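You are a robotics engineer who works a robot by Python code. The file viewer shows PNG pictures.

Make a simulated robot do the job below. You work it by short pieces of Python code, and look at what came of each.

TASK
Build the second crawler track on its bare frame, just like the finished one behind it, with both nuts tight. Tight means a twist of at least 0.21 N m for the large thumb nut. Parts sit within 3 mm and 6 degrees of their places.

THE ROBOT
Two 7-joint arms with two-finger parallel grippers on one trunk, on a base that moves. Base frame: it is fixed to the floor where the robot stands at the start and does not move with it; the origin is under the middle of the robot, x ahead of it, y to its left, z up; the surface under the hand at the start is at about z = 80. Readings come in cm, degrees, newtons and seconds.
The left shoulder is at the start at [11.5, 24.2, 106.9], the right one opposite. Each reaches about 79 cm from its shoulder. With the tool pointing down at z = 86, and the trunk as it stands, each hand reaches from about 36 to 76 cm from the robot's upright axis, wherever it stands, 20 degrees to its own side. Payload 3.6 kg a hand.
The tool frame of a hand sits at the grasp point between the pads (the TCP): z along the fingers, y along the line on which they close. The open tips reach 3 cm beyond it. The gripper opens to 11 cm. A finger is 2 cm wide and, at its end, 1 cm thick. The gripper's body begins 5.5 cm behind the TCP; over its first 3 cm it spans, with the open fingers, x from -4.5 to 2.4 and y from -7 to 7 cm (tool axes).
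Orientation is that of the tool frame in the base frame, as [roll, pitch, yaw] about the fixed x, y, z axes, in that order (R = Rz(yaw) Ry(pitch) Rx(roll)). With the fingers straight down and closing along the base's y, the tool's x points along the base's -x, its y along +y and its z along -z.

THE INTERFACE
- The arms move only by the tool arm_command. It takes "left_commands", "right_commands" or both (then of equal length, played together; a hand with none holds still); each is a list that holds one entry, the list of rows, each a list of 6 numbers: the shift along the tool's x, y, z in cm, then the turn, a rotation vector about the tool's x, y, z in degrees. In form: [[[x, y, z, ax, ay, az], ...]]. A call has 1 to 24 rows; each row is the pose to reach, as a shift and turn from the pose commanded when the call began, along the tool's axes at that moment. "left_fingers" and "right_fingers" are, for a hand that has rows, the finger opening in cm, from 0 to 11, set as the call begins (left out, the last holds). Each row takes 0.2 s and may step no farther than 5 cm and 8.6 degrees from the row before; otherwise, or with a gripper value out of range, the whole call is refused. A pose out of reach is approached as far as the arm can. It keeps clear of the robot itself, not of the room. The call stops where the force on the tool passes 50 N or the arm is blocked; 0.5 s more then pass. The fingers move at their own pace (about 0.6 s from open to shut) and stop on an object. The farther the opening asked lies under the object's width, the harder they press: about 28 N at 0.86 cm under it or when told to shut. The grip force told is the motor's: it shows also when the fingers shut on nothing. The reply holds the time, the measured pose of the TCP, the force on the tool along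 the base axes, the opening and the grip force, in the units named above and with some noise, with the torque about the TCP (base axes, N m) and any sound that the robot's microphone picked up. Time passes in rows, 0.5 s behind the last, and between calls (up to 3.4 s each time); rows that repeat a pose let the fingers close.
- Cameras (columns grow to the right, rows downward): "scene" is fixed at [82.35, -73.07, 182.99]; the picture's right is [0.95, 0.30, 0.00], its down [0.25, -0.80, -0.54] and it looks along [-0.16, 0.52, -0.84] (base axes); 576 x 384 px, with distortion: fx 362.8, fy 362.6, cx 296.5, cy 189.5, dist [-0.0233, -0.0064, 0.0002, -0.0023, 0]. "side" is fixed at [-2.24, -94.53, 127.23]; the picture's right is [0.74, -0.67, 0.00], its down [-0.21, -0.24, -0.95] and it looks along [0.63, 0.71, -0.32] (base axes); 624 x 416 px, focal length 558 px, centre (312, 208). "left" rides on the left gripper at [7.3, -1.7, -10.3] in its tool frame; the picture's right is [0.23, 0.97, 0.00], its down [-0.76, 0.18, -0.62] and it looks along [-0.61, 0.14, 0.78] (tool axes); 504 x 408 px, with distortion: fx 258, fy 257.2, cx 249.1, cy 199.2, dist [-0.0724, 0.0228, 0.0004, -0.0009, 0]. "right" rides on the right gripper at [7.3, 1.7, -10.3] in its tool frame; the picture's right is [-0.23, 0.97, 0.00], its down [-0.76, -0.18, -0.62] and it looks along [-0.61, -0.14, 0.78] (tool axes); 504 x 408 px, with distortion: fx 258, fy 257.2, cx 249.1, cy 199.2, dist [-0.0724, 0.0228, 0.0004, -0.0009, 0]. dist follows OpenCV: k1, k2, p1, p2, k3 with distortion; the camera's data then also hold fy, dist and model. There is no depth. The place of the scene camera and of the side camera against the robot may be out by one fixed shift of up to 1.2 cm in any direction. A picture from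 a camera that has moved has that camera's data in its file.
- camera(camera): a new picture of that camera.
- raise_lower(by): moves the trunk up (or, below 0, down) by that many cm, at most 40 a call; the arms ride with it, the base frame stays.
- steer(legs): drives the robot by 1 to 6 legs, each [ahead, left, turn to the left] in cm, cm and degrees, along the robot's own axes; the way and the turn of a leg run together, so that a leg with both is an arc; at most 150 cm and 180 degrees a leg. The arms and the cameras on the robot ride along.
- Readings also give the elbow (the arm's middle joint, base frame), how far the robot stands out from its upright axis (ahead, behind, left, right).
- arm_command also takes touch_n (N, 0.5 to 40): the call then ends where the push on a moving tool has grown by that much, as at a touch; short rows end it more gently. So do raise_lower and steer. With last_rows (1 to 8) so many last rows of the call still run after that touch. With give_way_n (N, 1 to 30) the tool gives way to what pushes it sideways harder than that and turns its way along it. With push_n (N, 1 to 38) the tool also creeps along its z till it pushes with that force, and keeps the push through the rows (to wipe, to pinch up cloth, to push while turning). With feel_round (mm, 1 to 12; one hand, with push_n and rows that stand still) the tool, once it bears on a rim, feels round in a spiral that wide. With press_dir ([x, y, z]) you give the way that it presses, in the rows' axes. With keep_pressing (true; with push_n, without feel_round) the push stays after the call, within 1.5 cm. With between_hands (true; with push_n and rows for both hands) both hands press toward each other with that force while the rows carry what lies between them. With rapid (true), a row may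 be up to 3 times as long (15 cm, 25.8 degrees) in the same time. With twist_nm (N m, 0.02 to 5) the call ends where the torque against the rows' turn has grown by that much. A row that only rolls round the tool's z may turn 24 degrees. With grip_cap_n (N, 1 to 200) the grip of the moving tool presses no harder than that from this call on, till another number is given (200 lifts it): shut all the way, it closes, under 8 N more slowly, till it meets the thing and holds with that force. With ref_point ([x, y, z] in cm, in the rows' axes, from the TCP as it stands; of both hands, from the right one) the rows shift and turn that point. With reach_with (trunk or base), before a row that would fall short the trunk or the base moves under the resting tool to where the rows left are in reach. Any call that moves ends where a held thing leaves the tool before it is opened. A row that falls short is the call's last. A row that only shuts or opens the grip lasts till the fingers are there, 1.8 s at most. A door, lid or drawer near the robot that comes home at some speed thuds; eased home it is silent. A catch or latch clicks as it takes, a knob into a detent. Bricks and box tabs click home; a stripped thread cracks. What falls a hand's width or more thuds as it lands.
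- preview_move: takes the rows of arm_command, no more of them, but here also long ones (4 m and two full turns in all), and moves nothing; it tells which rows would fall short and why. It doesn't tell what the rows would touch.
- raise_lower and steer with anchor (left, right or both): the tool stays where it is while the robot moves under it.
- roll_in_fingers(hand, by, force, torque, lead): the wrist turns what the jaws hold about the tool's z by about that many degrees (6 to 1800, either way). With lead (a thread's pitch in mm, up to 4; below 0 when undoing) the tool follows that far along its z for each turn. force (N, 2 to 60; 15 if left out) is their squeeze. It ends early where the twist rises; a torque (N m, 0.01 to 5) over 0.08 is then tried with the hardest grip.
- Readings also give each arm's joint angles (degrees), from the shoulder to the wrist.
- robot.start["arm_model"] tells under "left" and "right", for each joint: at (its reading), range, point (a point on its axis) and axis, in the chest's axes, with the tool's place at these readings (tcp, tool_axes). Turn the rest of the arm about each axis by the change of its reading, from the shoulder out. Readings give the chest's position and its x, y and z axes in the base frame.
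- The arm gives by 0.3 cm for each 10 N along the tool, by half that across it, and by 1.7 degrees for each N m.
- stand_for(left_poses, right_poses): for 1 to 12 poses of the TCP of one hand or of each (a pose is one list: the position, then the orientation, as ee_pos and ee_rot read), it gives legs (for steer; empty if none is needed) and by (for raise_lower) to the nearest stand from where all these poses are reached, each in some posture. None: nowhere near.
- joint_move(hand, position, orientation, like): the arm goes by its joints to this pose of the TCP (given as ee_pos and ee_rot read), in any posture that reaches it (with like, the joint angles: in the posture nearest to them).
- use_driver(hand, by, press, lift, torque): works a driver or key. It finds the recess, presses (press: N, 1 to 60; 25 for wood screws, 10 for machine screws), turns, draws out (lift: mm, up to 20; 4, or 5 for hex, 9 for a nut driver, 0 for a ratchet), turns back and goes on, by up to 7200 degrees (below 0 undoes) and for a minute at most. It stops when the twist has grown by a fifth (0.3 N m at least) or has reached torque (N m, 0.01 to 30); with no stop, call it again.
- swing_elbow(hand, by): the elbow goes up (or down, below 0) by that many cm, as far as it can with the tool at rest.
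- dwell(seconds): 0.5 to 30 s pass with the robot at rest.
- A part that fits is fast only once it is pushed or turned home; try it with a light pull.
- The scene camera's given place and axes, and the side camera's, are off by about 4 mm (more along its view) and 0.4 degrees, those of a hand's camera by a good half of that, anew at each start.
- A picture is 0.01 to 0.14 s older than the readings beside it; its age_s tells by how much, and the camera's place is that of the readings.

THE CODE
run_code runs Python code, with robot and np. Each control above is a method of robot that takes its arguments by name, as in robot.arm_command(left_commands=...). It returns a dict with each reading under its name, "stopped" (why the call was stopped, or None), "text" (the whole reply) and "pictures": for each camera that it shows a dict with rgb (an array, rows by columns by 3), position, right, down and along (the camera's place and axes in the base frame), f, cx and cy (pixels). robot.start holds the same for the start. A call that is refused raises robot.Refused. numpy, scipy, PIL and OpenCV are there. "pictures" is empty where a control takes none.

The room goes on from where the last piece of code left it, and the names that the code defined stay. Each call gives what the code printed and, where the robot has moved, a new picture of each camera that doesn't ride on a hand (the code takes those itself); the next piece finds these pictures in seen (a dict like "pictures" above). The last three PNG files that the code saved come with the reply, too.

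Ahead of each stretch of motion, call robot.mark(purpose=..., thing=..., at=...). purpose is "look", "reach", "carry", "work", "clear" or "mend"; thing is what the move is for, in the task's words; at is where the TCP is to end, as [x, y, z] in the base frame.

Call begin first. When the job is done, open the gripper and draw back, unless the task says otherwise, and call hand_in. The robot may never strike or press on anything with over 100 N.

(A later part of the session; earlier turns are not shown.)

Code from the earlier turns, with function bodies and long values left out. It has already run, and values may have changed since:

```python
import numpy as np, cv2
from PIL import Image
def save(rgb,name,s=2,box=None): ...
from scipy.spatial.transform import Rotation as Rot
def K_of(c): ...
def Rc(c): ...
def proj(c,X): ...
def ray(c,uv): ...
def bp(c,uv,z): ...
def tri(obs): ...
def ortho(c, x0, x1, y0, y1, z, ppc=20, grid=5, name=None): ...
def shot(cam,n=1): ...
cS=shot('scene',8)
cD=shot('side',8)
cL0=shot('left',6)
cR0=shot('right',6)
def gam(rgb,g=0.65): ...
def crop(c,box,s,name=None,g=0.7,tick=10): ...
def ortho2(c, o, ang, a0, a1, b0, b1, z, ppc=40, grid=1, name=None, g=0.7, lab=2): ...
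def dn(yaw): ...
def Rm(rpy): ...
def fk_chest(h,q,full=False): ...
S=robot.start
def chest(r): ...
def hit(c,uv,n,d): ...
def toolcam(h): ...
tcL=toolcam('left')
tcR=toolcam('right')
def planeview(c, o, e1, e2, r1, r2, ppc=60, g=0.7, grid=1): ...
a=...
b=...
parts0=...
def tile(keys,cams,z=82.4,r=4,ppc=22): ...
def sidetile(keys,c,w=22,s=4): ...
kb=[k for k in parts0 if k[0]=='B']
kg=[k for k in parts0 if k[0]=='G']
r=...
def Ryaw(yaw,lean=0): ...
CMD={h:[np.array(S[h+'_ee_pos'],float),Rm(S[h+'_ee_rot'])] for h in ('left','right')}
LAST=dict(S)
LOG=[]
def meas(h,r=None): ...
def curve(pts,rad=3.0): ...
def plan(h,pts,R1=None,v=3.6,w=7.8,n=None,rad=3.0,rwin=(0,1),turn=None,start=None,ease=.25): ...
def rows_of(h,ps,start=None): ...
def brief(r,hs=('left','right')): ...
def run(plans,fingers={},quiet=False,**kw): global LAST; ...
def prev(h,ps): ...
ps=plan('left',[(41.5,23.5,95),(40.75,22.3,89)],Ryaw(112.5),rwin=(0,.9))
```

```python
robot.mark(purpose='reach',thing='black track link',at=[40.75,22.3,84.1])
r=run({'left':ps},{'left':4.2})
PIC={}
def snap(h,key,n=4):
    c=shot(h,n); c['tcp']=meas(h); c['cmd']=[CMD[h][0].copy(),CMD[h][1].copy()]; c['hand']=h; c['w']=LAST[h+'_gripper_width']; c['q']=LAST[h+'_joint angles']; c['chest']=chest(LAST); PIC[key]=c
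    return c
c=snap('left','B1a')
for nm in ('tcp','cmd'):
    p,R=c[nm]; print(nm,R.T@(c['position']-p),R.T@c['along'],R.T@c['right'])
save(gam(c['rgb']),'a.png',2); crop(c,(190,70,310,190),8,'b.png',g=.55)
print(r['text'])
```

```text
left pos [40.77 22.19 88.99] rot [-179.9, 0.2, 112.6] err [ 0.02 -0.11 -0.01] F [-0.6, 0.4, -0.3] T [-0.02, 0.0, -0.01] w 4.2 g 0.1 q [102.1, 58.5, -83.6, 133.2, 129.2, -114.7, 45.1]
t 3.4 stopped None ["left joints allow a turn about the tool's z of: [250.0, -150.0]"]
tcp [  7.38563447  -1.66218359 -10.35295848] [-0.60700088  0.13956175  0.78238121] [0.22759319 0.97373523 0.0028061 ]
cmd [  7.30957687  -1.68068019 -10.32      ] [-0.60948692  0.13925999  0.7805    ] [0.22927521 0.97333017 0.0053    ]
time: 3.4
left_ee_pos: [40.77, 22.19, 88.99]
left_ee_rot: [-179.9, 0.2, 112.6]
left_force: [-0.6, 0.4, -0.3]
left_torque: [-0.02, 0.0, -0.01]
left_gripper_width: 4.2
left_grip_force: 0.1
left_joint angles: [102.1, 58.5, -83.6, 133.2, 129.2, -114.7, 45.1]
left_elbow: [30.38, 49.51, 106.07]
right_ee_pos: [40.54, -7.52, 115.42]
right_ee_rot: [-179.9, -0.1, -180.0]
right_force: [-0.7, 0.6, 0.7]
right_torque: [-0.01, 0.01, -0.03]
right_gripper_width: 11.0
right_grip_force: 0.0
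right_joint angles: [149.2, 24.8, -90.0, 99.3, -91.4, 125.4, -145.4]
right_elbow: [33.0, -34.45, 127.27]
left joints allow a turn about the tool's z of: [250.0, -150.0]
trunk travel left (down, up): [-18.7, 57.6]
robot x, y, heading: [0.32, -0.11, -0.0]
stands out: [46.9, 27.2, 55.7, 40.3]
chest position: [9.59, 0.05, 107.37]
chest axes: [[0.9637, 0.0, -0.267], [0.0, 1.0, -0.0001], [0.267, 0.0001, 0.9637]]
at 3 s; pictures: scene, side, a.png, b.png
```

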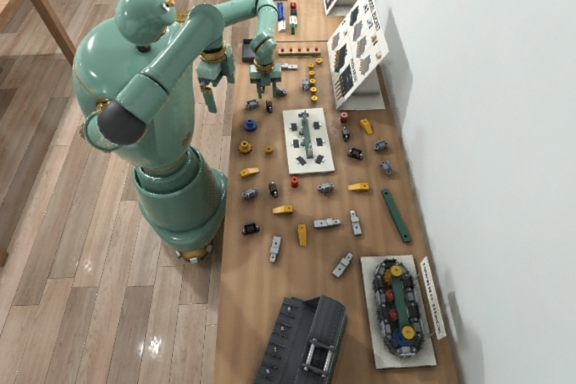

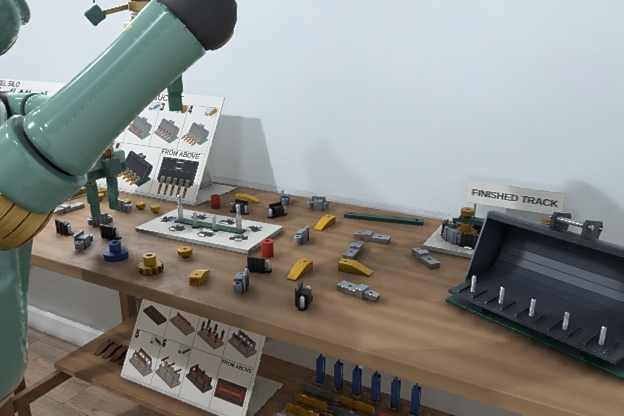

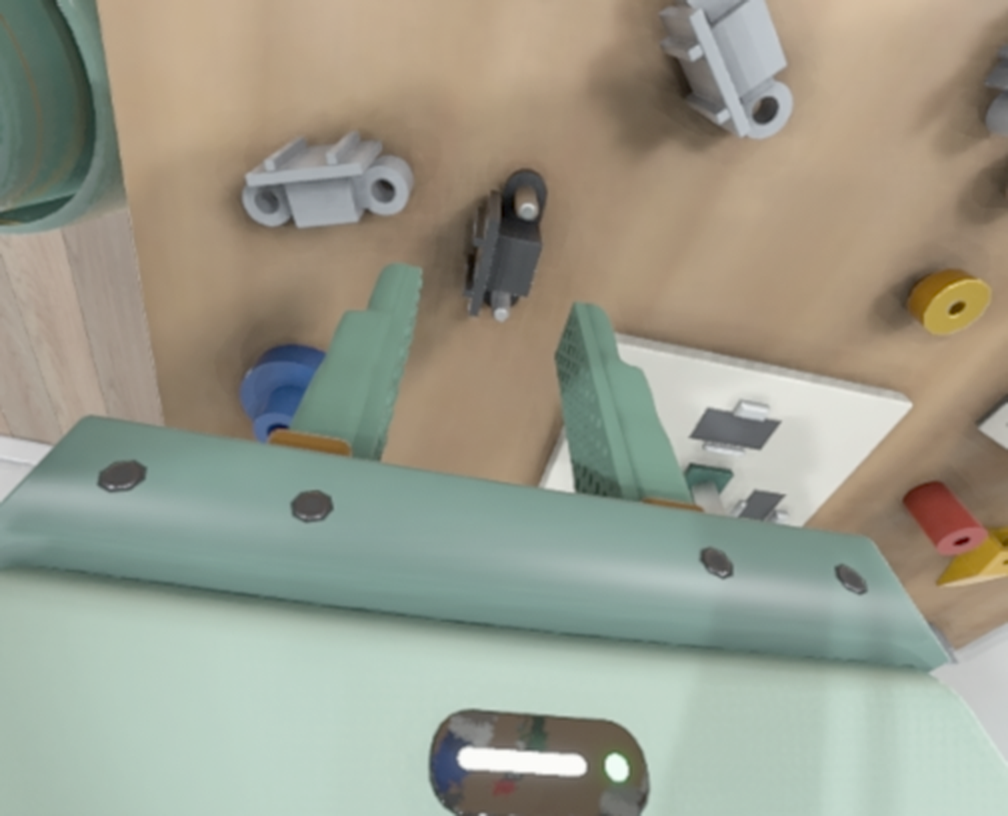

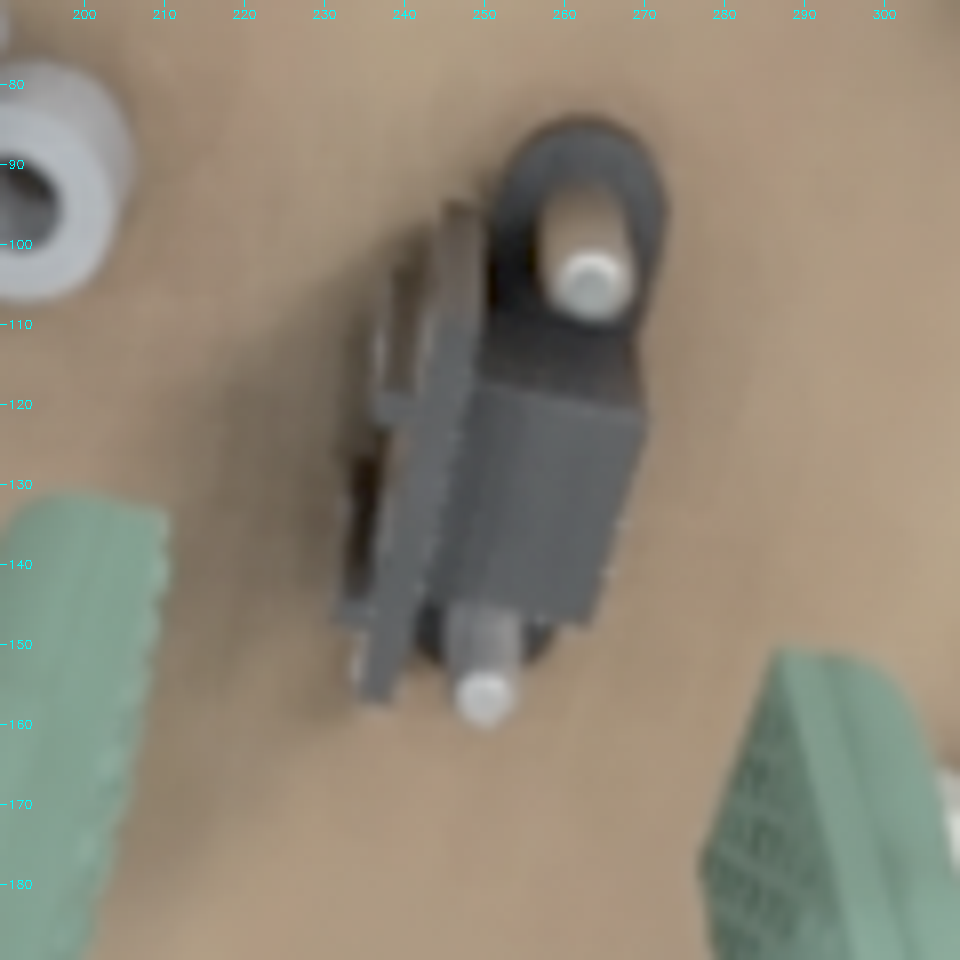

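```python
c2=shot('right'); print(c2['position'],c2['along'],c2['right']); print(cR0['position'],cR0['along'],cR0['right'])
c=PIC['B1a']
crop(c,(115,55,215,125),12,'a.png',g=.8,tick=5); crop(c,(300,125,504,290),6,'b.png',g=.9); crop(c,(320,0,410,80),11,'c.png',g=.8,tick=5)
print(tri([(c,(263.3,105.3)),(cL0,(183.3,16.0))]),tri([(c,(250.2,157.0)),(cL0,(148.8,24))]))
```

```text
[ 33.32  -5.95 125.75] [ 0.6052 -0.1421 -0.7833] [ 0.2273  0.9738 -0.001 ]
[ 33.27  -5.94 125.75] [ 0.6057 -0.142  -0.7829] [ 2.272e-01  9.738e-01 -9.000e-04]
(array([40.73754513, 23.84445704, 80.79321705]), [array([-1. ,  0.8]), array([0.8, 0.4])]) (array([42.39137659, 19.96170032, 80.95494469]), [array([-0.8,  0.3]), array([0.5, 0.5])])
at 3 s; pictures: a.png, b.png, c.png
```

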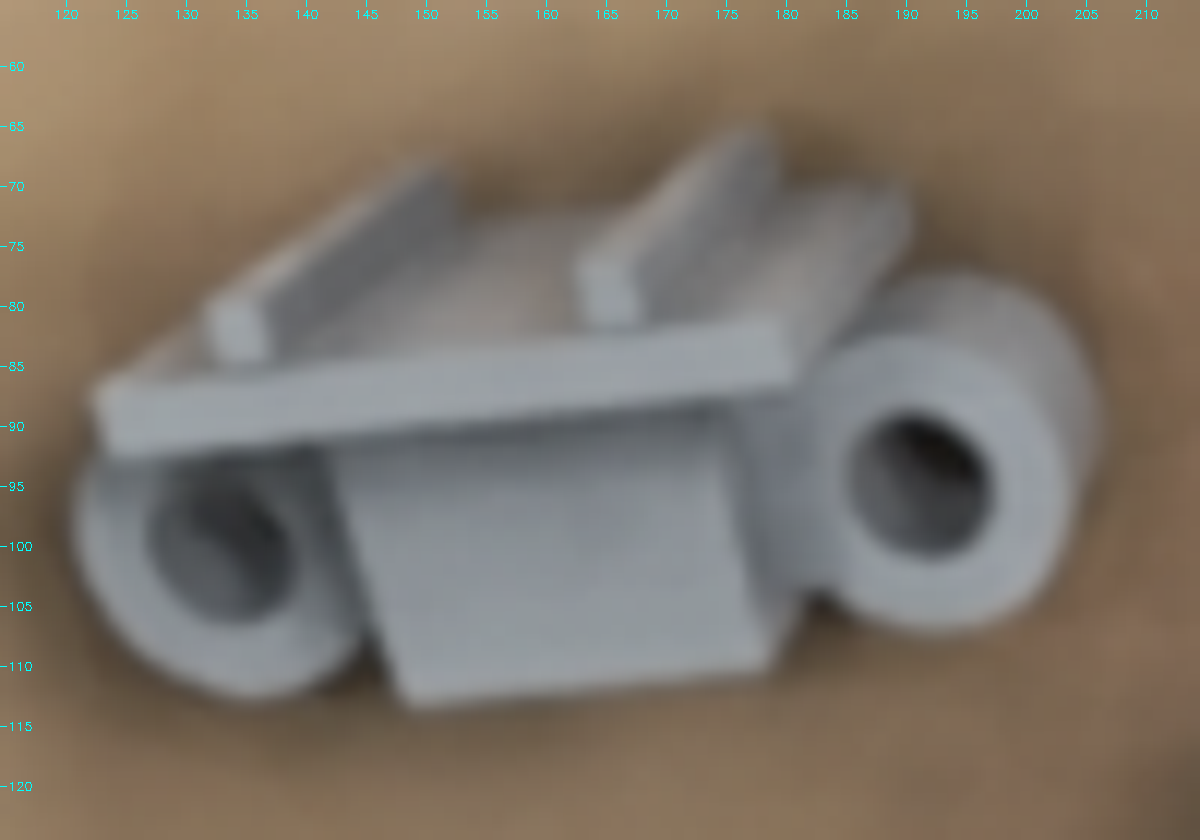

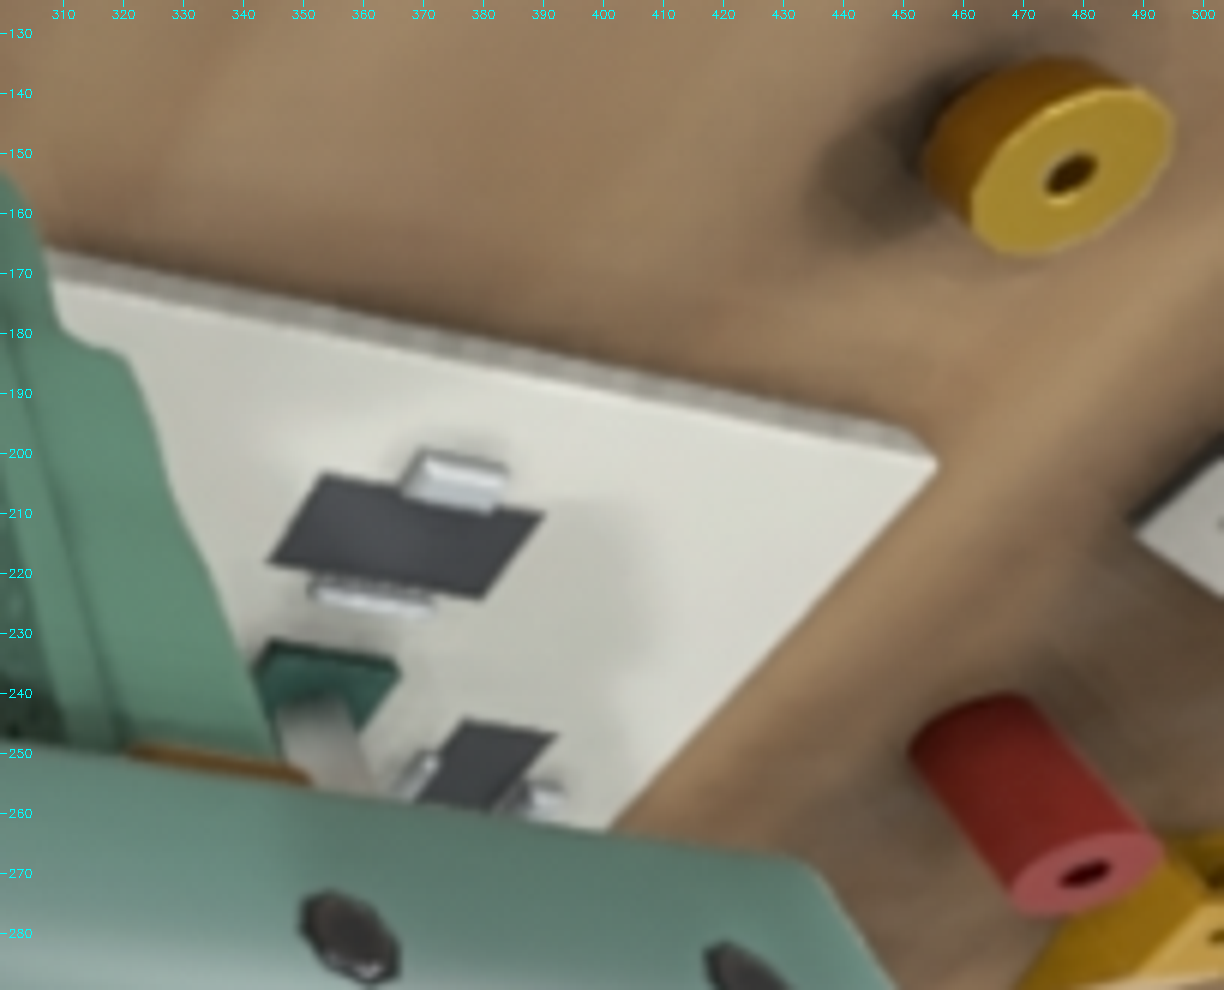

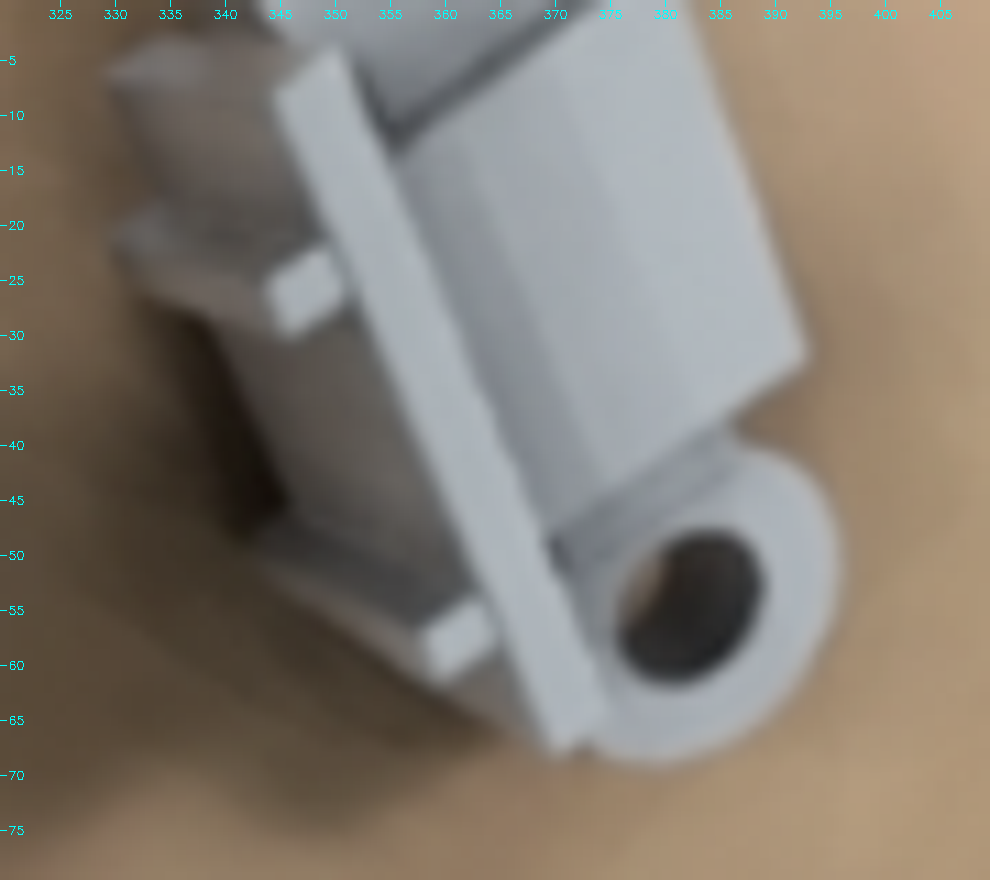

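```python
import time
from scipy.optimize import least_squares
from scipy.ndimage import map_coordinates, gaussian_filter
def Rz(a): a=np.radians(a); return np.array([[np.cos(a),-np.sin(a),0],[np.sin(a),np.cos(a),0],[0,0,1.]])
MOUNT={k:np.zeros(6) for k in ('left','right','scene','side')}
NOM={'left':[np.array([7.3,-1.65,-10.32]),Rc(tcL)],'right':[np.array([7.3,1.65,-10.32]),Rc(tcR)]}
def cal(c,m=None):
    m=MOUNT[c['hand']] if m is None else m
    R=Rc(c); R2=Rot.from_rotvec(np.radians(m[3:])).as_matrix()@R
    return {**c,'position':c['position']+R.T@m[:3],'right':R2[0],'down':R2[1],'along':R2[2]}
def orth(M): u,s,v=np.linalg.svd(M); return u@v
def toolpose(c):
    t,Rn=NOM[c['hand']]; R=orth(Rc(c).T@Rn); return c['position']-R@t,R
for c_,h in ((cL0,'left'),(cR0,'right')):
    c_['hand']=h; c_['w']=11.0; c_['tcp']=meas(h,S)
cS['hand']='scene'; cD['hand']='side'; PIC['L0']=cL0; PIC['R0']=cR0; PIC['S0']=cS; PIC['D0']=cD
# primitives: ('b',R,t,lo,hi) ('c',R,t,(x,y,r,z0,z1))
def box(R,t,lo,hi): return ('b',R,np.array(t,float),np.array(lo,float),np.array(hi,float))
def cyl(R,t,x,y,r,z0,z1): return ('c',R,np.array(t,float),(x,y,r,z0,z1))
def blocked(o,Pts,prims,eps=.06):
    D=Pts-o; L=np.linalg.norm(D,axis=1); D=D/L[:,None]; out=np.zeros(len(Pts),bool)
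    for p in prims:
        oo=p[1].T@(o-p[2]); d=D@p[1]; d=np.where(abs(d)<1e-9,1e-9,d)
        if p[0]=='b':
            t1=(p[3]-oo)/d; t2=(p[4]-oo)/d; tn=np.minimum(t1,t2).max(1); tf=np.maximum(t1,t2).min(1)
        else:
            x,y,r,z0,z1=p[3]; ox,oy=oo[0]-x,oo[1]-y
            a=d[:,0]**2+d[:,1]**2; b=ox*d[:,0]+oy*d[:,1]; cc=ox*ox+oy*oy-r*r; disc=b*b-a*cc
            sq=np.sqrt(np.maximum(disc,0)); ta=(-b-sq)/a; tb=(-b+sq)/a
            t1=(z0-oo[2])/d[:,2]; t2=(z1-oo[2])/d[:,2]
            tn=np.maximum(ta,np.minimum(t1,t2)); tf=np.where(disc>0,np.minimum(tb,np.maximum(t1,t2)),-1)
        out|=(tn<tf-1e-3)&(tn<L-eps)&(tf>0)
    return out
def grip_prims(c,m=.12):
    if c['hand'] not in ('left','right'): return []
    p,R=toolpose(c); w=c['w']/2; o=[box(R,p,(-4.5,-7.1,-8.5),(2.4+m,7.1,-5.5+m))]
    for s in (1,-1):
        for (t,z0,z1) in ((.95,0,3+m),(1.5,-5.5,.3+m),(2.0,-5.5,-4)):
            a,b=sorted((s*(w-m),s*(w+t+m))); o.append(box(R,p,(-1-m,a,z0),(1+m,b,z1)))
    return o
def seg(a,b,n,m=.12):
    a=np.array(a,float);b=np.array(b,float); f=np.linspace(m,1-m,n)[:,None]
    return np.c_[a+(b-a)*f,np.tile((b-a)/np.linalg.norm(b-a),(n,1))]
def circ(x,y,r,z,n,a0=0,a1=360):
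    a=np.radians(a0+(a1-a0)*(np.arange(n)+.5)/n); return np.c_[x+r*np.cos(a),y+r*np.sin(a),np.full(n,z),-np.sin(a),np.cos(a),np.zeros(n)]
def rect(x0,x1,y0,y1,z,nx,ny,m=.12):
    return np.vstack([seg((x0,y0,z),(x1,y0,z),nx,m),seg((x1,y0,z),(x1,y1,z),ny,m),seg((x1,y1,z),(x0,y1,z),nx,m),seg((x0,y1,z),(x0,y0,z),ny,m)])
def xf(E,R,t): return np.c_[E[:,:3]@R.T+t,E[:,3:]@R.T]
def edge_meas(c,E,rng=3.,occ=(),gmin=3.,g=.6):
    key=('_g',g)
    if key not in c['_cache']: c['_cache'][key]=255*(c['rgb']/255.)**g
    im=c['_cache'][key]
    u=proj(c,E[:,:3]); t=proj(c,E[:,:3]+.02*E[:,3:])-u; t/=np.linalg.norm(t,axis=1,keepdims=True)+1e-12
    n=np.c_[-t[:,1],t[:,0]]; H,W=im.shape[:2]
    ok=(u[:,0]>2)&(u[:,0]<W-3)&(u[:,1]>2)&(u[:,1]<H-3)
    if len(occ): ok&=~blocked(c['position'],E[:,:3],occ)
    s=np.arange(-rng-.75,rng+.76,.25); prof=0
    for k in (-.7,0,.7):
        q=u[:,None,:]+n[:,None,:]*s[None,:,None]+t[:,None,:]*k
        prof=prof+np.stack([map_coordinates(im[...,ch],[q[...,1],q[...,0]],order=3,mode='nearest') for ch in range(3)],-1)/3
    G=np.linalg.norm(prof[:,4:]-prof[:,:-4],axis=-1)/np.sqrt(3); sg=s[2:-2]
    loc=(G[:,1:-1]>=G[:,:-2])&(G[:,1:-1]>=G[:,2:])
    sc=G[:,1:-1]*loc*np.exp(-.5*(sg[1:-1]/(rng*.75))**2); j=sc.argmax(1)+1; i=np.arange(len(u))
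    a,b,d=G[i,j-1],G[i,j],G[i,j+1]; off=sg[j]+.25*np.clip(.5*(a-d)/np.minimum(a-2*b+d,-1e-9),-1,1)
    ok&=(sc.max(1)>0)&(b>gmin)
    return u+n*off[:,None],n,ok*np.minimum(1,b/14.)
def fit(x0,views,prior=None,rngs=(4,2.5,1.5,1.2),extra=None,sig=.3):
    # views(x) -> list of (camera, edges, occluders)
    x=np.array(x0,float)
    for rng in rngs:
        M=[edge_meas(c,E,rng,occ) for c,E,occ in views(x)]
        def res(x):
            r=[(((proj(c,E[:,:3])-q)*n).sum(1)*w)[w>0]/sig for (c,E,occ),(q,n,w) in zip(views(x),M)]
            r=np.concatenate(r); fs=max(1.,rng*.5); r=np.sign(r)*fs*np.sqrt(np.log1p((r/fs)**2))
            o=[r]
            if prior is not None: o.append((x-np.array(prior[0]))/np.array(prior[1]))
            if extra is not None: o.append(extra(x))
            return np.concatenate(o)
        s=least_squares(res,x,diff_step=None,max_nfev=25); x=s.x
    J=s.jac; sd=np.sqrt(np.diag(np.linalg.pinv(J.T@J)))
    info=[(int((w>0).sum()),round(float(np.median(abs(((proj(c,E[:,:3])-q)*n).sum(1))[w>0])),2) if (w>0).any() else None) for (c,E,occ),(q,n,w) in zip(views(x),M)]
    return x,sd,info
def overlay(c,E,occ=(),s=8,pad=10,g=.6,box_=None):
    u=proj(c,E[:,:3]); vis=~blocked(c['position'],E[:,:3],occ) if len(occ) else np.ones(len(u),bool)
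    H,W=c['rgb'].shape[:2]; vis&=(u[:,0]>0)&(u[:,0]<W)&(u[:,1]>0)&(u[:,1]<H)
    b=box_ or (max(0,int(u[vis,0].min())-pad),max(0,int(u[vis,1].min())-pad),min(W,int(u[vis,0].max())+pad),min(H,int(u[vis,1].max())+pad))
    a=crop(c,b,s,g=g)
    for p in u[vis]: cv2.circle(a,(int(round(((p[0]-b[0]+.5)*s-.5)*16)),int(round(((p[1]-b[1]+.5)*s-.5)*16))),22,(255,0,0),-1,cv2.LINE_AA,4)
    return a
def sheet(ims,name,ax=1):
    if ax==1:
        H=max(i.shape[0] for i in ims); Image.fromarray(np.hstack([np.pad(i,((0,H-i.shape[0]),(0,4),(0,0))) for i in ims])).save(name)
    else:
        W=max(i.shape[1] for i in ims); Image.fromarray(np.vstack([np.pad(i,((0,4),(0,W-i.shape[1]),(0,0))) for i in ims])).save(name)
for c_ in PIC.values(): c_['_cache']={}
# frame model: a (away), b (to the sprocket end)
s3=2*np.sqrt(3)
PINS=np.array([(2,8+s3),(4,8),(4,4),(4,0),(4,-4),(4,-8),(2,-8-s3),(-2,-8-s3),(-4,-8),(-4,-4),(-4,0),(-4,4),(-4,8),(-2,8+s3)])
def slot(i,j):
    p,q=PINS[i],PINS[j]; d=q-p; return (p+q)/2,np.degrees(np.arctan2(d[1],d[0]))   # link x along p->q, link y outward
SL={'S0':slot(13,0),'T01':slot(0,1),'S1':slot(1,2),'T12':slot(2,3),'S2':slot(3,4),'T23':slot(4,5),'S3':slot(5,6),'T34':slot(6,7),'S4':slot(7,8),'T45':slot(8,9),'S5':slot(9,10),'T56':slot(10,11),'S6':slot(11,12),'T60':slot(12,13)}
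FS=dict(pl=1.9,pi=-.8,po=1.15,A=7.7,B=14.9)
def frame_model(pose,fs=None,plate=True):
    fs=fs or FS; R=Rz(pose[3]); t=np.array(pose[:3]); E=[]; occ=[]
    for k,(p,a) in SL.items():
        if k[0]!='S': continue
        Rk=R@Rz(a); tk=t+R@np.r_[p,0]; L,i,o=fs['pl'],fs['pi'],fs['po']
        e=np.vstack([seg((L,i,0),(L,o,0),6,.15),seg((-L,i,0),(-L,o,0),6,.15)]+[seg((s*1.15,y,0),(s*L,y,0),3,.25) for s in (1,-1) for y in (i,o)])
        E.append(xf(e,Rk,tk)); occ+= [box(Rk,tk,(-1.1,i-.5,0),(1.1,i,.55)),box(Rk,tk,(-.9,o,0),(.9,o+.8,.55))]
    if plate: E.append(xf(rect(-fs['A'],fs['A'],-fs['B'],fs['B'],0,14,26,.04),R,t))
    occ+=[cyl(R,t,0,b,.7,0,7.2) for b in (8,-8)]+[cyl(R,t,-1.7,b,.55,0,3.8) for b in (2.6,-2.6)]
    return np.vstack(E),occ
FP=np.array([59.65,10.75,81.1,23.0])
vs=[]
for k in ('L0','R0','B1a'):
    E,occ=frame_model(FP); vs.append(overlay(PIC[k],E,occ+grip_prims(PIC[k]),4))
sheet(vs,'a.png')
```

```text
at 3 s; pictures: none, as the robot has not moved
```

```python
import os; print(os.getcwd(),[(f,os.path.getsize(f)) for f in os.listdir('.')][:30],Image.open('a.png').size)
sheet(vs[:2],'a.png'); sheet(vs[2:],'b.png')
```

```text
/workdir/runs/start0 [('now.json', 52), ('.link', 4096), ('r.png', 686698), ('.new', 27), ('a.png', 636006), ('.mark', 0), ('side2.png', 671455), ('c.png', 243224), ('scene.png', 1019289), ('.shown', 4096), ('o1.png', 812891), ('l.png', 654384), ('printed.txt', 0), ('pics', 4096), ('side.png', 650716), ('b.png', 389184)] (2352, 636)
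at 3 s; pictures: a.png, b.png
```

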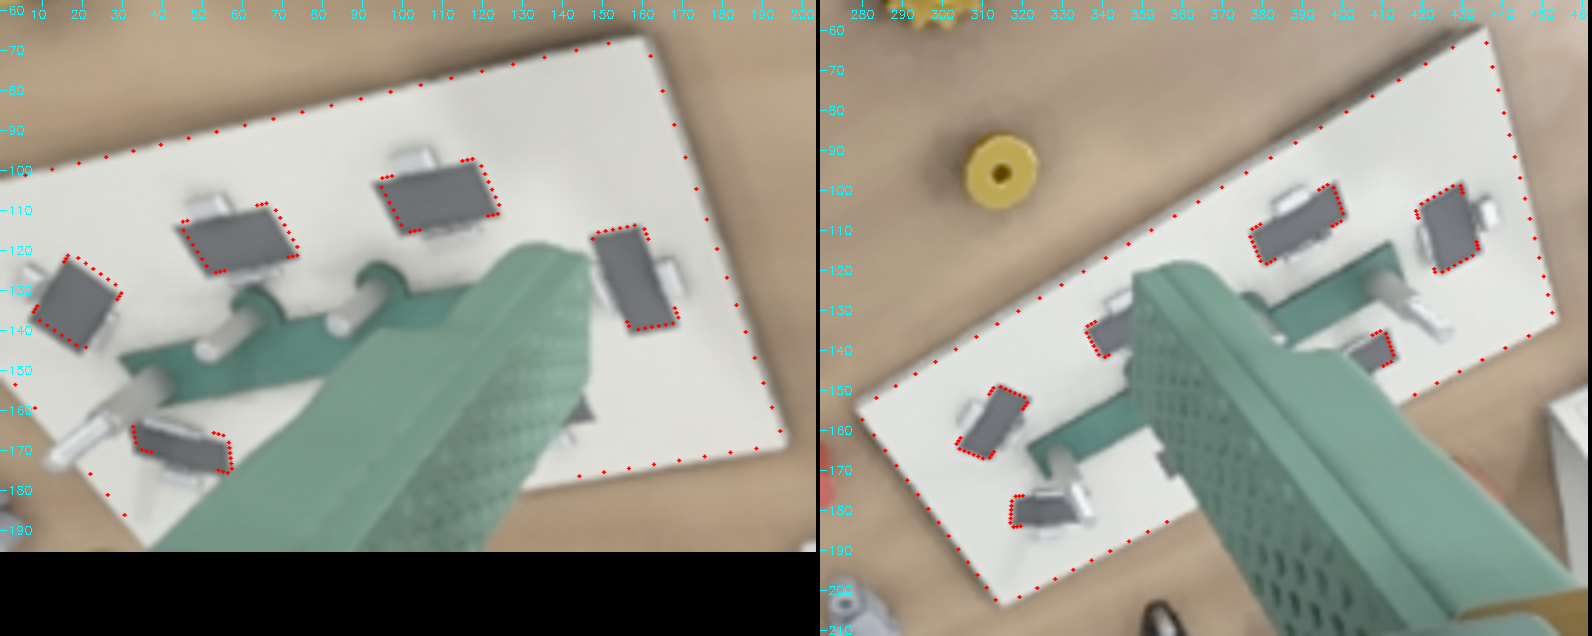

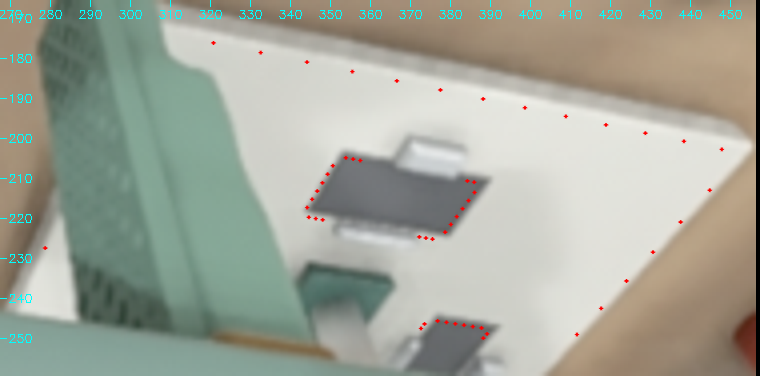

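```python
FG=np.array([1.0,3.0,0.0])  # half width, tip z, extra gap
def finger_edges(c,fg=None):
    fg=FG if fg is None else fg
    p,R=toolpose(c); w=c['w']/2+fg[2]; E=[]; cy=NOM[c['hand']][0][1]
    for s in (1,-1):
        y=s*w; innervis=(s*(y-cy)>1.0)
        E.append(seg((fg[0],y,-3.5),(fg[0],y,2.6),10,.02)) if innervis or s*(y-cy)<-0.2 else None
        if innervis:
            E.append(seg((-fg[0],y,-1.5),(-fg[0],y,2.6),10,.02))
            if s*(y-cy)>3: E.append(seg((-.7,y,fg[1]),(.7,y,fg[1]),5,.02))
        E.append(seg((fg[0],y+s*.08,fg[1]),(fg[0],y+s*.4,fg[1]),3,.02))
    return xf(np.vstack(E),R,p)
keys=['L0','R0','B1a','S0','D0']
def unpack(x):
    return dict(left=x[0:6],right=x[6:12],scene=x[12:18],side=x[18:24]),x[24:28],dict(zip(('pl','pi','po','A','B'),x[28:33])),x[33:36]
def views(x):
    m,fp,fs,fg=unpack(x); E,occ=frame_model(fp,fs); o=[]
    for k in keys:
        c=PIC[k]; cc=cal(c,m[c['hand']]); o.append((cc,E,occ+grip_prims(c,.3)))
        if c['hand'] in NOM: o.append((cc,finger_edges(c,fg),[]))
    return o
x0=np.r_[np.zeros(24),FP,list(FS.values()),FG]
sd0=np.r_[[.2,.2,.3,.25,.25,.25]*2,[.8,.8,.8,.4,.4,.4]*2,2,2,2,5,[.2]*5,.05,.1,.05]
x,sd,info=fit(x0,views,(x0,sd0),rngs=(5,3,2,1.5))
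np.set_printoptions(precision=3,suppress=True,linewidth=160)
print(unpack(x)); print(unpack(sd)); print(info)
V=views(x); sheet([overlay(*V[1],s=3),overlay(*V[3],s=3)],'a.png',0); sheet([overlay(*V[4],s=5),overlay(*V[5],s=5)],'b.png')
```

```text
({'left': array([ 0.034,  0.004,  0.146,  0.163, -0.286, -0.064]), 'right': array([-0.101,  0.01 ,  0.249,  0.248, -0.356,  0.108]), 'scene': array([ 0.054,  0.187,  1.078,  0.138, -0.106,  0.208]), 'side': array([ 0.648,  1.297, -2.051, -0.563, -0.066,  0.332])}, array([59.938, 10.991, 81.08 , 23.343]), {'pl': np.float64(1.9423706015424984), 'pi': np.float64(-0.7881842661493805), 'po': np.float64(1.1495041121317002), 'A': np.float64(7.815400223875441), 'B': np.float64(14.99733016687423)}, array([0.963, 2.941, 0.013]))
({'left': array([0.014, 0.055, 0.071, 0.059, 0.041, 0.038]), 'right': array([0.012, 0.056, 0.072, 0.049, 0.042, 0.039]), 'scene': array([0.391, 0.314, 0.293, 0.146, 0.179, 0.126]), 'side': array([0.435, 0.306, 0.436, 0.129, 0.2  , 0.08 ])}, array([0.04 , 0.02 , 0.093, 0.057]), {'pl': np.float64(0.006072169448702994), 'pi': np.float64(0.010026917935176901), 'po': np.float64(0.009581612396300725), 'A': np.float64(0.010616314526318282), 'B': np.float64(0.011950234039276024)}, array([0.004, 0.086, 0.01 ]))
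[(132, 0.11), (42, 0.18), (154, 0.09), (55, 0.16), (37, 0.15), (30, 0.13), (239, 0.11), (173, 0.4)]
at 3 s; pictures: a.png, b.png
```

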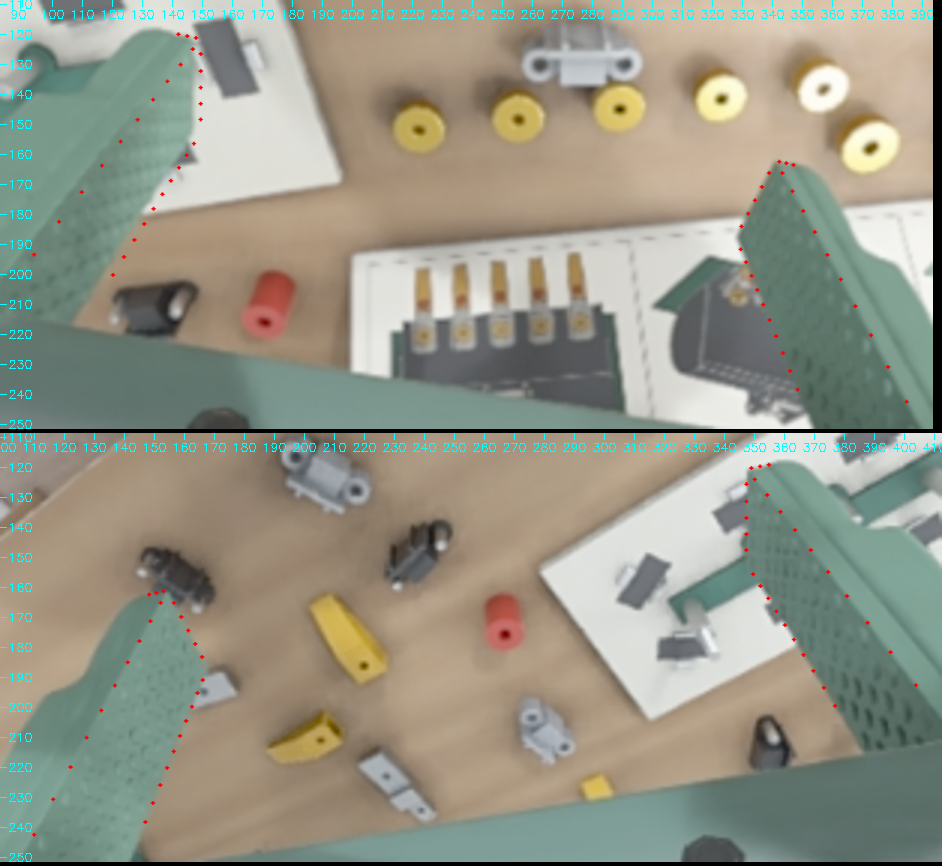

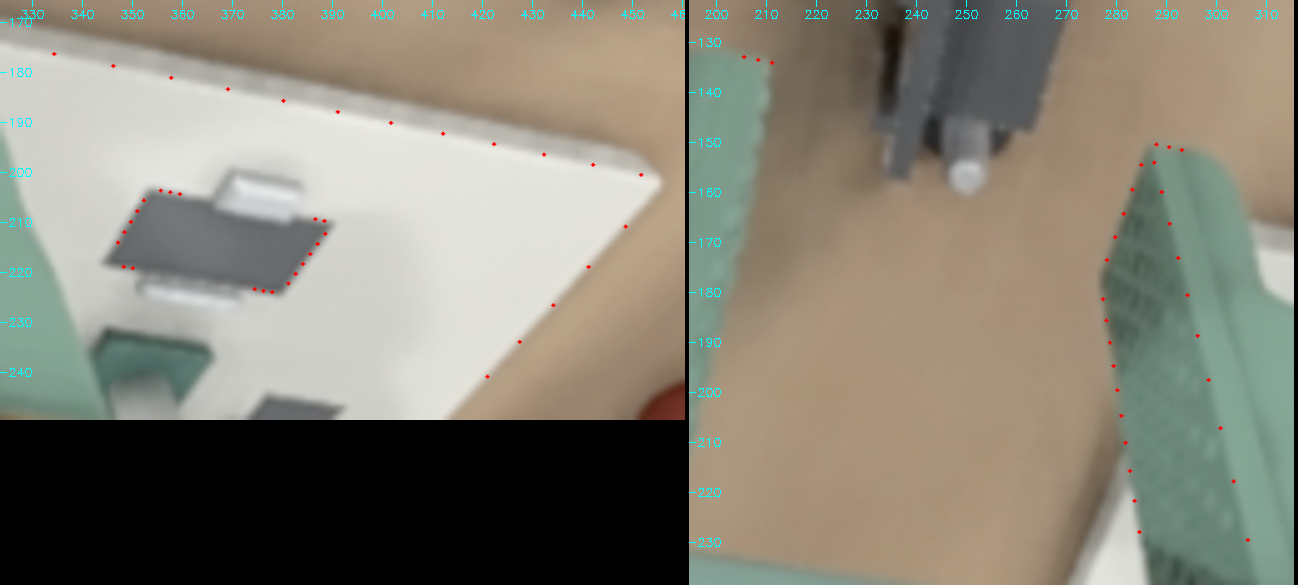

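```python
keys=['L0','R0','B1a','S0']
x1=x.copy(); x1[0]=.15; x1[4]=0; x1[18:24]=0
x,sd,info=fit(x1,views,(x0,sd0),rngs=(5,4,3,2,1.5))
print(unpack(x)); print(info)
V=views(x)
for i in (1,3,5):
    c,E,occ=V[i]; q,n,w=edge_meas(c,E,3.); print(np.round(((proj(c,E[:,:3])-q)*n).sum(1),1))
sheet([overlay(*V[1],s=7,box_=(90,105,180,215)),overlay(*V[1],s=7,box_=(315,150,390,250))],'a.png'); sheet([overlay(*V[5],s=7,box_=(170,120,330,240))],'b.png')
```

```text
({'left': array([ 0.134,  0.003,  0.142,  0.162, -0.164, -0.062]), 'right': array([-0.084,  0.024,  0.076,  0.242, -0.294,  0.087]), 'scene': array([-0.03 ,  0.157,  0.949,  0.135, -0.123,  0.175]), 'side': array([-0.,  0., -0., -0.,  0.,  0.])}, array([59.9  , 11.005, 81.131, 23.3  ]), {'pl': np.float64(1.947813526366191), 'pi': np.float64(-0.7815169088153796), 'po': np.float64(1.1598303935154832), 'A': np.float64(7.819979579518082), 'B': np.float64(15.01209176806978)}, array([0.973, 2.969, 0.09 ]))
[(137, 0.12), (51, 0.15), (153, 0.09), (55, 0.16), (40, 0.12), (31, 0.12), (239, 0.11)]
[ 0.   0.  -0.2 -0.1  0.   0.   0.  -0.2  0.   0.   0.1 -0.3 -0.1 -0.3 -0.6 -0.2 -0.2  0.4 -0.4 -0.3 -0.2  0.1 -0.  -0.1  0.  -0.3  0.   0.4 -0.3 -0.3 -0.1
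 -0.3 -0.2 -0.3  0.8  1.2  0.6  0.5  0.1  0.   0.4 -0.1  0.3  0.1  0.1 -1.2 -0.3 -1.7  0.1  0.1  0.  -2.3 -0.   0.1  0.3 -0.2]
[ 0.1  0.2 -0.1  0.  -0.1  0.1 -0.2 -0.2 -0.2 -0.1  0.1  0.   0.1  0.  -0.2 -0.1  2.8 -0.3  0.   0.1  1.6  1.1 -1.3  0.  -0.2 -0.3 -0.2  0.2 -0.1 -0.3 -0.7
  0.4  0.3  0.3  0.3  0.2  0.1  0.1 -0.3 -0.   0.  -0.2  0.  -0.1 -0.1  0.1 -0.  -0.3  0.1  0.1 -0.2 -0.1 -0.4  0.3 -0.2  0.1]
[ 0.1  0.1  0.  -0.3  0.1  0.1  0.   0.1 -0.   0.2 -0.1 -0.1  0.2  0.3  0.3 -0.2 -0.3 -0.1  0.  -0.1  0.   0.1 -0.2  0.1  0.2 -0.4 -0.2  0.2 -0.5 -0.4 -0.8]
at 3 s; pictures: a.png, b.png
```

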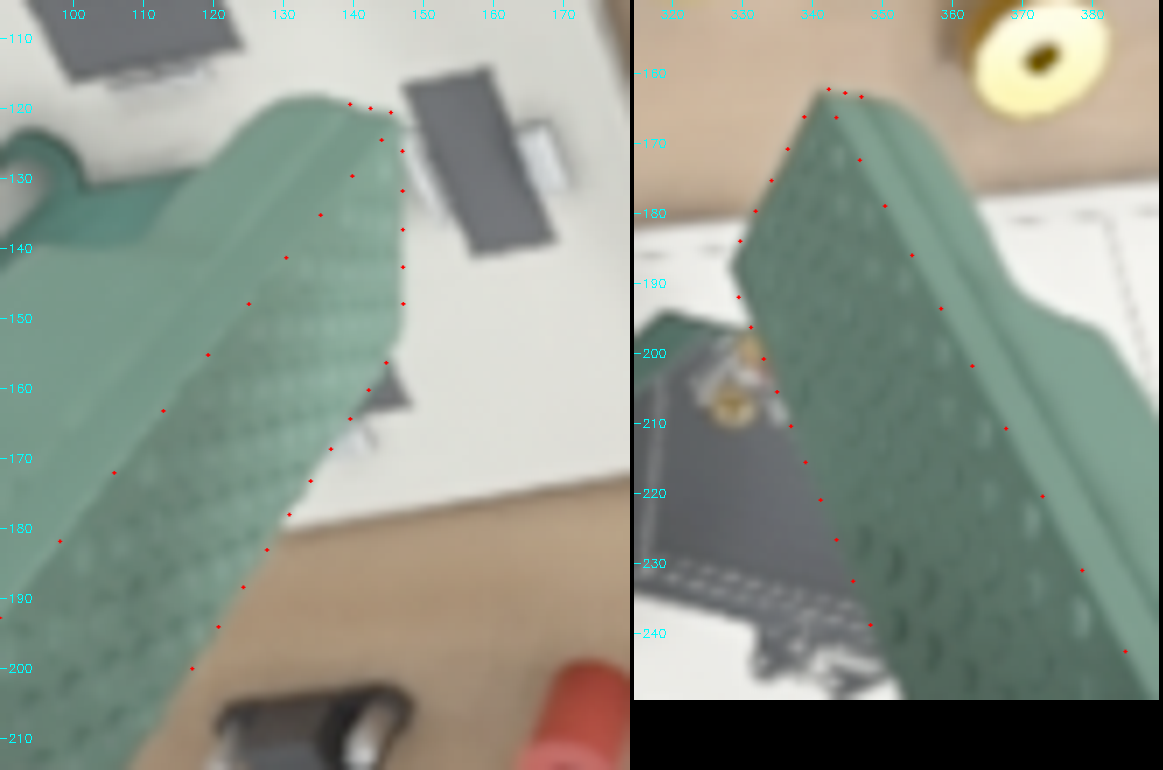

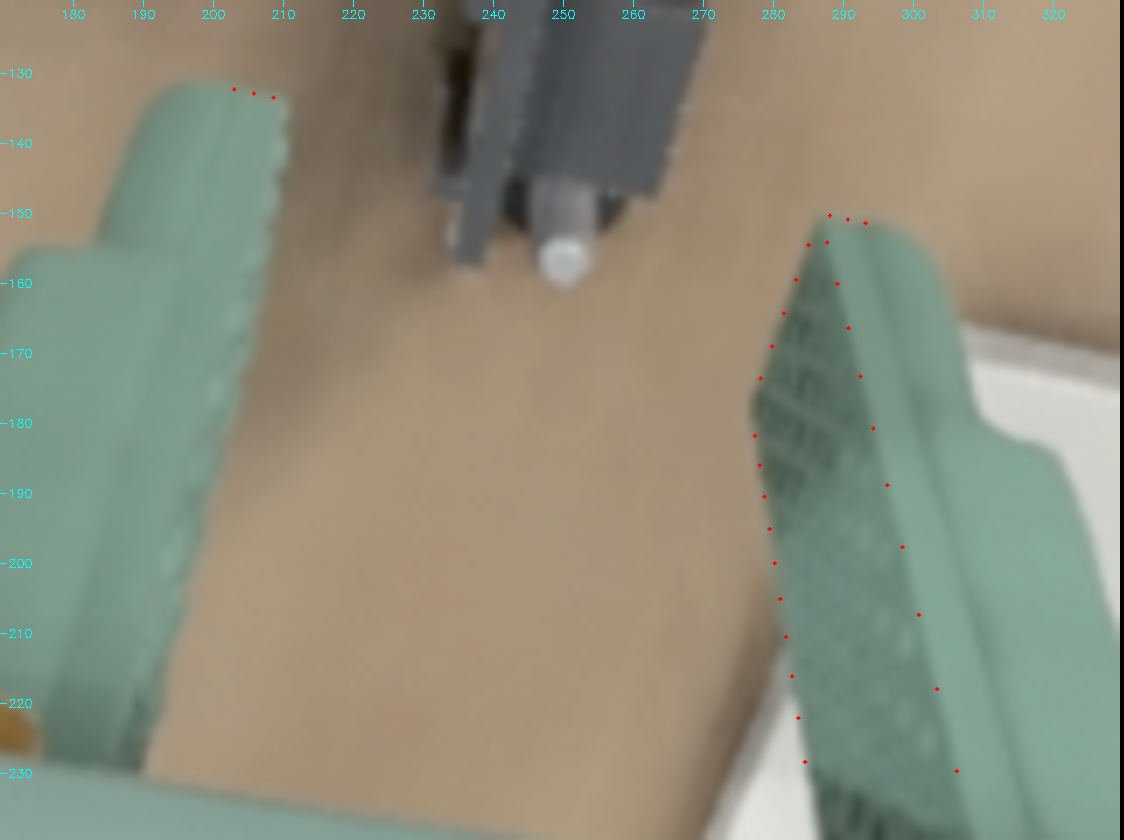

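```python
m,FP,FS,FG=unpack(x); MOUNT.update({k:v.copy() for k,v in m.items()}); FP=FP.copy(); FG=FG.copy()
c=cal(PIC['B1a'])
from scipy.optimize import brentq
def zfor(c,a,b,d): return brentq(lambda z:np.linalg.norm(bp(c,a,z)-bp(c,b,z))-d,76,90)
zp=zfor(c,(263.3,105.3),(250.2,157.0),4); ze=zfor(c,(191.2,95),(133,100.4),4); print(zp,ze)
print(bp(c,[(263.3,105.3),(250.2,157.0)],zp),bp(c,[(191.2,95),(133,100.4)],ze))
def loc(c,uv,z,o,ang): return (bp(c,uv,z)-np.r_[o,0])@Rz(ang)
e=bp(c,[(191.2,95),(133,100.4)],ze); o=e.mean(0)[:2]; d=e[0]-e[1]; ang=np.degrees(np.arctan2(d[1],d[0])); print(o,ang)
for z in (82.2,82.4,82.6,82.8): print('body',z,loc(c,[(148.3,113.5),(178.7,110.2)],z,o,ang)[:,:2].ravel())
for z in (82.8,83,83.2,83.4): print('shoe',z,loc(c,[(123.3,93),(181,86.5),(122,87),(179.5,81),(132,79.7),(136.5,79.2),(162.5,76.3),(167,76)],z,o,ang)[:,:2].ravel())
for z in (80,80.2,80.4): print('bot',z,loc(c,[(148.5,68),(153,68),(175.5,65),(179,65),(190,69.5)],z,o,ang)[:,:2].ravel())
```

```text
82.18622325939855 81.83986210038279
[[40.642 24.291 82.186]
 [42.234 20.621 82.186]] [[36.444 21.983 81.84 ]
 [33.383 19.408 81.84 ]]
[34.914 20.695] 40.069557906420734
body 82.2 [-1.081 -0.862  1.043 -0.82 ]
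body 82.4 [-0.995 -0.795  1.104 -0.753]
body 82.6 [-0.909 -0.727  1.165 -0.687]
body 82.8 [-0.823 -0.66   1.226 -0.62 ]
shoe 82.8 [-2.004  0.778  1.714  0.83  -1.953  1.14   1.697  1.157 -1.181  1.5   -0.895  1.502  0.736  1.516  1.011  1.509]
shoe 83 [-1.903  0.827  1.769  0.879 -1.853  1.185  1.752  1.202 -1.09   1.541 -0.808  1.542  0.803  1.557  1.075  1.549]
shoe 83.2 [-1.803  0.877  1.824  0.928 -1.754  1.231  1.807  1.247 -1.     1.581 -0.721  1.583  0.87   1.598  1.139  1.59 ]
shoe 83.4 [-1.703  0.926  1.879  0.977 -1.654  1.276  1.862  1.292 -0.91   1.622 -0.634  1.624  0.937  1.638  1.202  1.631]
bot 80 [-1.029  1.575 -0.715  1.546  0.891  1.592  1.131  1.571  1.825  1.218]
bot 80.2 [-0.953  1.609 -0.643  1.58   0.946  1.626  1.184  1.605  1.871  1.256]
bot 80.4 [-0.877  1.643 -0.571  1.615  1.002  1.66   1.237  1.639  1.917  1.294]
at 3 s; pictures: none, as the robot has not moved
```

```python
LK=dict(Ls=1.8,y1=.87,y2=1.2,y3=1.55,xg=.95,wg=.14,Hs=3.0,Lb=1.05,yi=-.8,Hb=2.18,ro=.8,ri=.39,He=1.65,rp=.33,Hp=2.0,Hf=.3,rf=.78)
def link_model(kind,R,t,k=None,cam=None):
    k=k or LK; g=lambda n:k[n]; E=[]
    Ls,y1,y2,y3,xg,wg,Hs,Lb,yi,Hb=[k[n] for n in 'Ls y1 y2 y3 xg wg Hs Lb yi Hb'.split()]
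    occ=[box(R,t,(-Ls,y1,0),(Ls,y2,Hs)),box(R,t,(-Lb,yi,0),(Lb,y1,Hb))]+[box(R,t,(s*xg-wg,y2,0),(s*xg+wg,y3,Hs)) for s in (1,-1)]
    E+=[seg((-Ls,y1,Hs),(Ls,y1,Hs),12,.05),seg((-.7,y2,Hs),(.7,y2,Hs),5),seg((-Lb,yi,Hb),(Lb,yi,Hb),9,.1)]
    for s in (1,-1):
        E+=[seg((s*Ls,y1,Hs),(s*Ls,y2,Hs),2,.35),seg((s*1.25,y2,Hs),(s*Ls,y2,Hs),2,.3),seg((s*Lb,yi,Hb),(s*Lb,y1-.2,Hb),6,.1),
            seg((s*xg-wg,y3,Hs),(s*xg+wg,y3,Hs),1,.5),seg((s*xg-wg,y2+.1,Hs),(s*xg-wg,y3,Hs),1,.45),seg((s*xg+wg,y2+.1,Hs),(s*xg+wg,y3,Hs),1,.45)]
        if kind=='G':
            occ.append(cyl(R,t,2*s,0,k['ro'],.3,k['He']))
            E+=[circ(2*s,0,k['ri'],k['He'],14),circ(2*s,0,k['ro'],k['He'],14,*((-125,125) if s>0 else (55,305)))]
        else:
            occ+=[cyl(R,t,2*s,0,k['rp'],0,k['Hp']-.25),cyl(R,t,2*s,0,k['rf'],0,k['Hf'])]
            if cam is not None:
                o=R.T@(cam['position']-t); a=np.degrees(np.arctan2(o[1],o[0]-2*s))
                E.append(circ(2*s,0,k['rf'],k['Hf'],10,a+100,a+260)); 
                E.append(circ(2*s,0,k.get('rt',.2),k['Hp'],8))
                for d in (90,-90):
                    px,py=2*s+k['rp']*np.cos(np.radians(a+d)),k['rp']*np.sin(np.radians(a+d)); E.append(seg((px,py,k['Hf']),(px,py,k['Hp']-.4),5))
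                E.append(circ(2*s,0,k['rf'],0.05,10,a-80,a+80))
    if cam is not None:  # upright silhouette edges
        o=R.T@(cam['position']-t)
        def sil(x0,x1,ya,yb,z0,z1,n):
            cs=np.array([(x0,ya),(x1,ya),(x1,yb),(x0,yb)]); m_=cs.mean(0)-o[:2]; d=cs-o[:2]; an=np.arctan2(m_[0]*d[:,1]-m_[1]*d[:,0],d@m_)
            return [seg((*cs[i],z0),(*cs[i],z1),n) for i in (an.argmin(),an.argmax())]
        E+=sil(-Ls,Ls,y1,y2,.2,Hs,5)
        for s in (1,-1): E+=sil(s*xg-wg,s*xg+wg,y2-.001,y3,.2,Hs,4)
    return xf(np.vstack(E),R,t),occ
LK['rt']=.2
ZT=80.17
LP={'B1':[41.44,22.46,113.5],'G1':[34.91,20.7,40],'G2':[42.9,31.45,163],'G3':[51.5,38.5,103.5],'G4':[48.9,-16.9,-134],'G5':[71.5,-7.3,-152],'B4':[55.9,-13.8,121],'B5':[54,-29.3,36]}
def lview(name,key,p,k=None,z=None,m=None):
    c=cal(PIC[key],m); E,occ=link_model(name[0],Rz(p[2]),np.array([p[0],p[1],ZT if z is None else z]),k,c); return c,E,occ+grip_prims(PIC[key])
pairs=[('B1','B1a'),('G1','B1a'),('G2','B1a'),('B1','L0'),('G2','L0'),('G3','L0'),('G4','R0'),('G5','R0'),('B4','R0'),('B5','R0')]
def showpairs(pairs,s=(7,9)):
    ims=[overlay(*lview(n,k,LP[n]),s=s[0] if k not in('L0','R0') else s[1],pad=6) for n,k in pairs]
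    return ims
ims=showpairs(pairs); sheet(ims[:3],'a.png'); sheet(ims[3:6],'b.png'); sheet(ims[6:],'c.png')
```

```text
at 3 s; pictures: a.png, b.png, c.png
```

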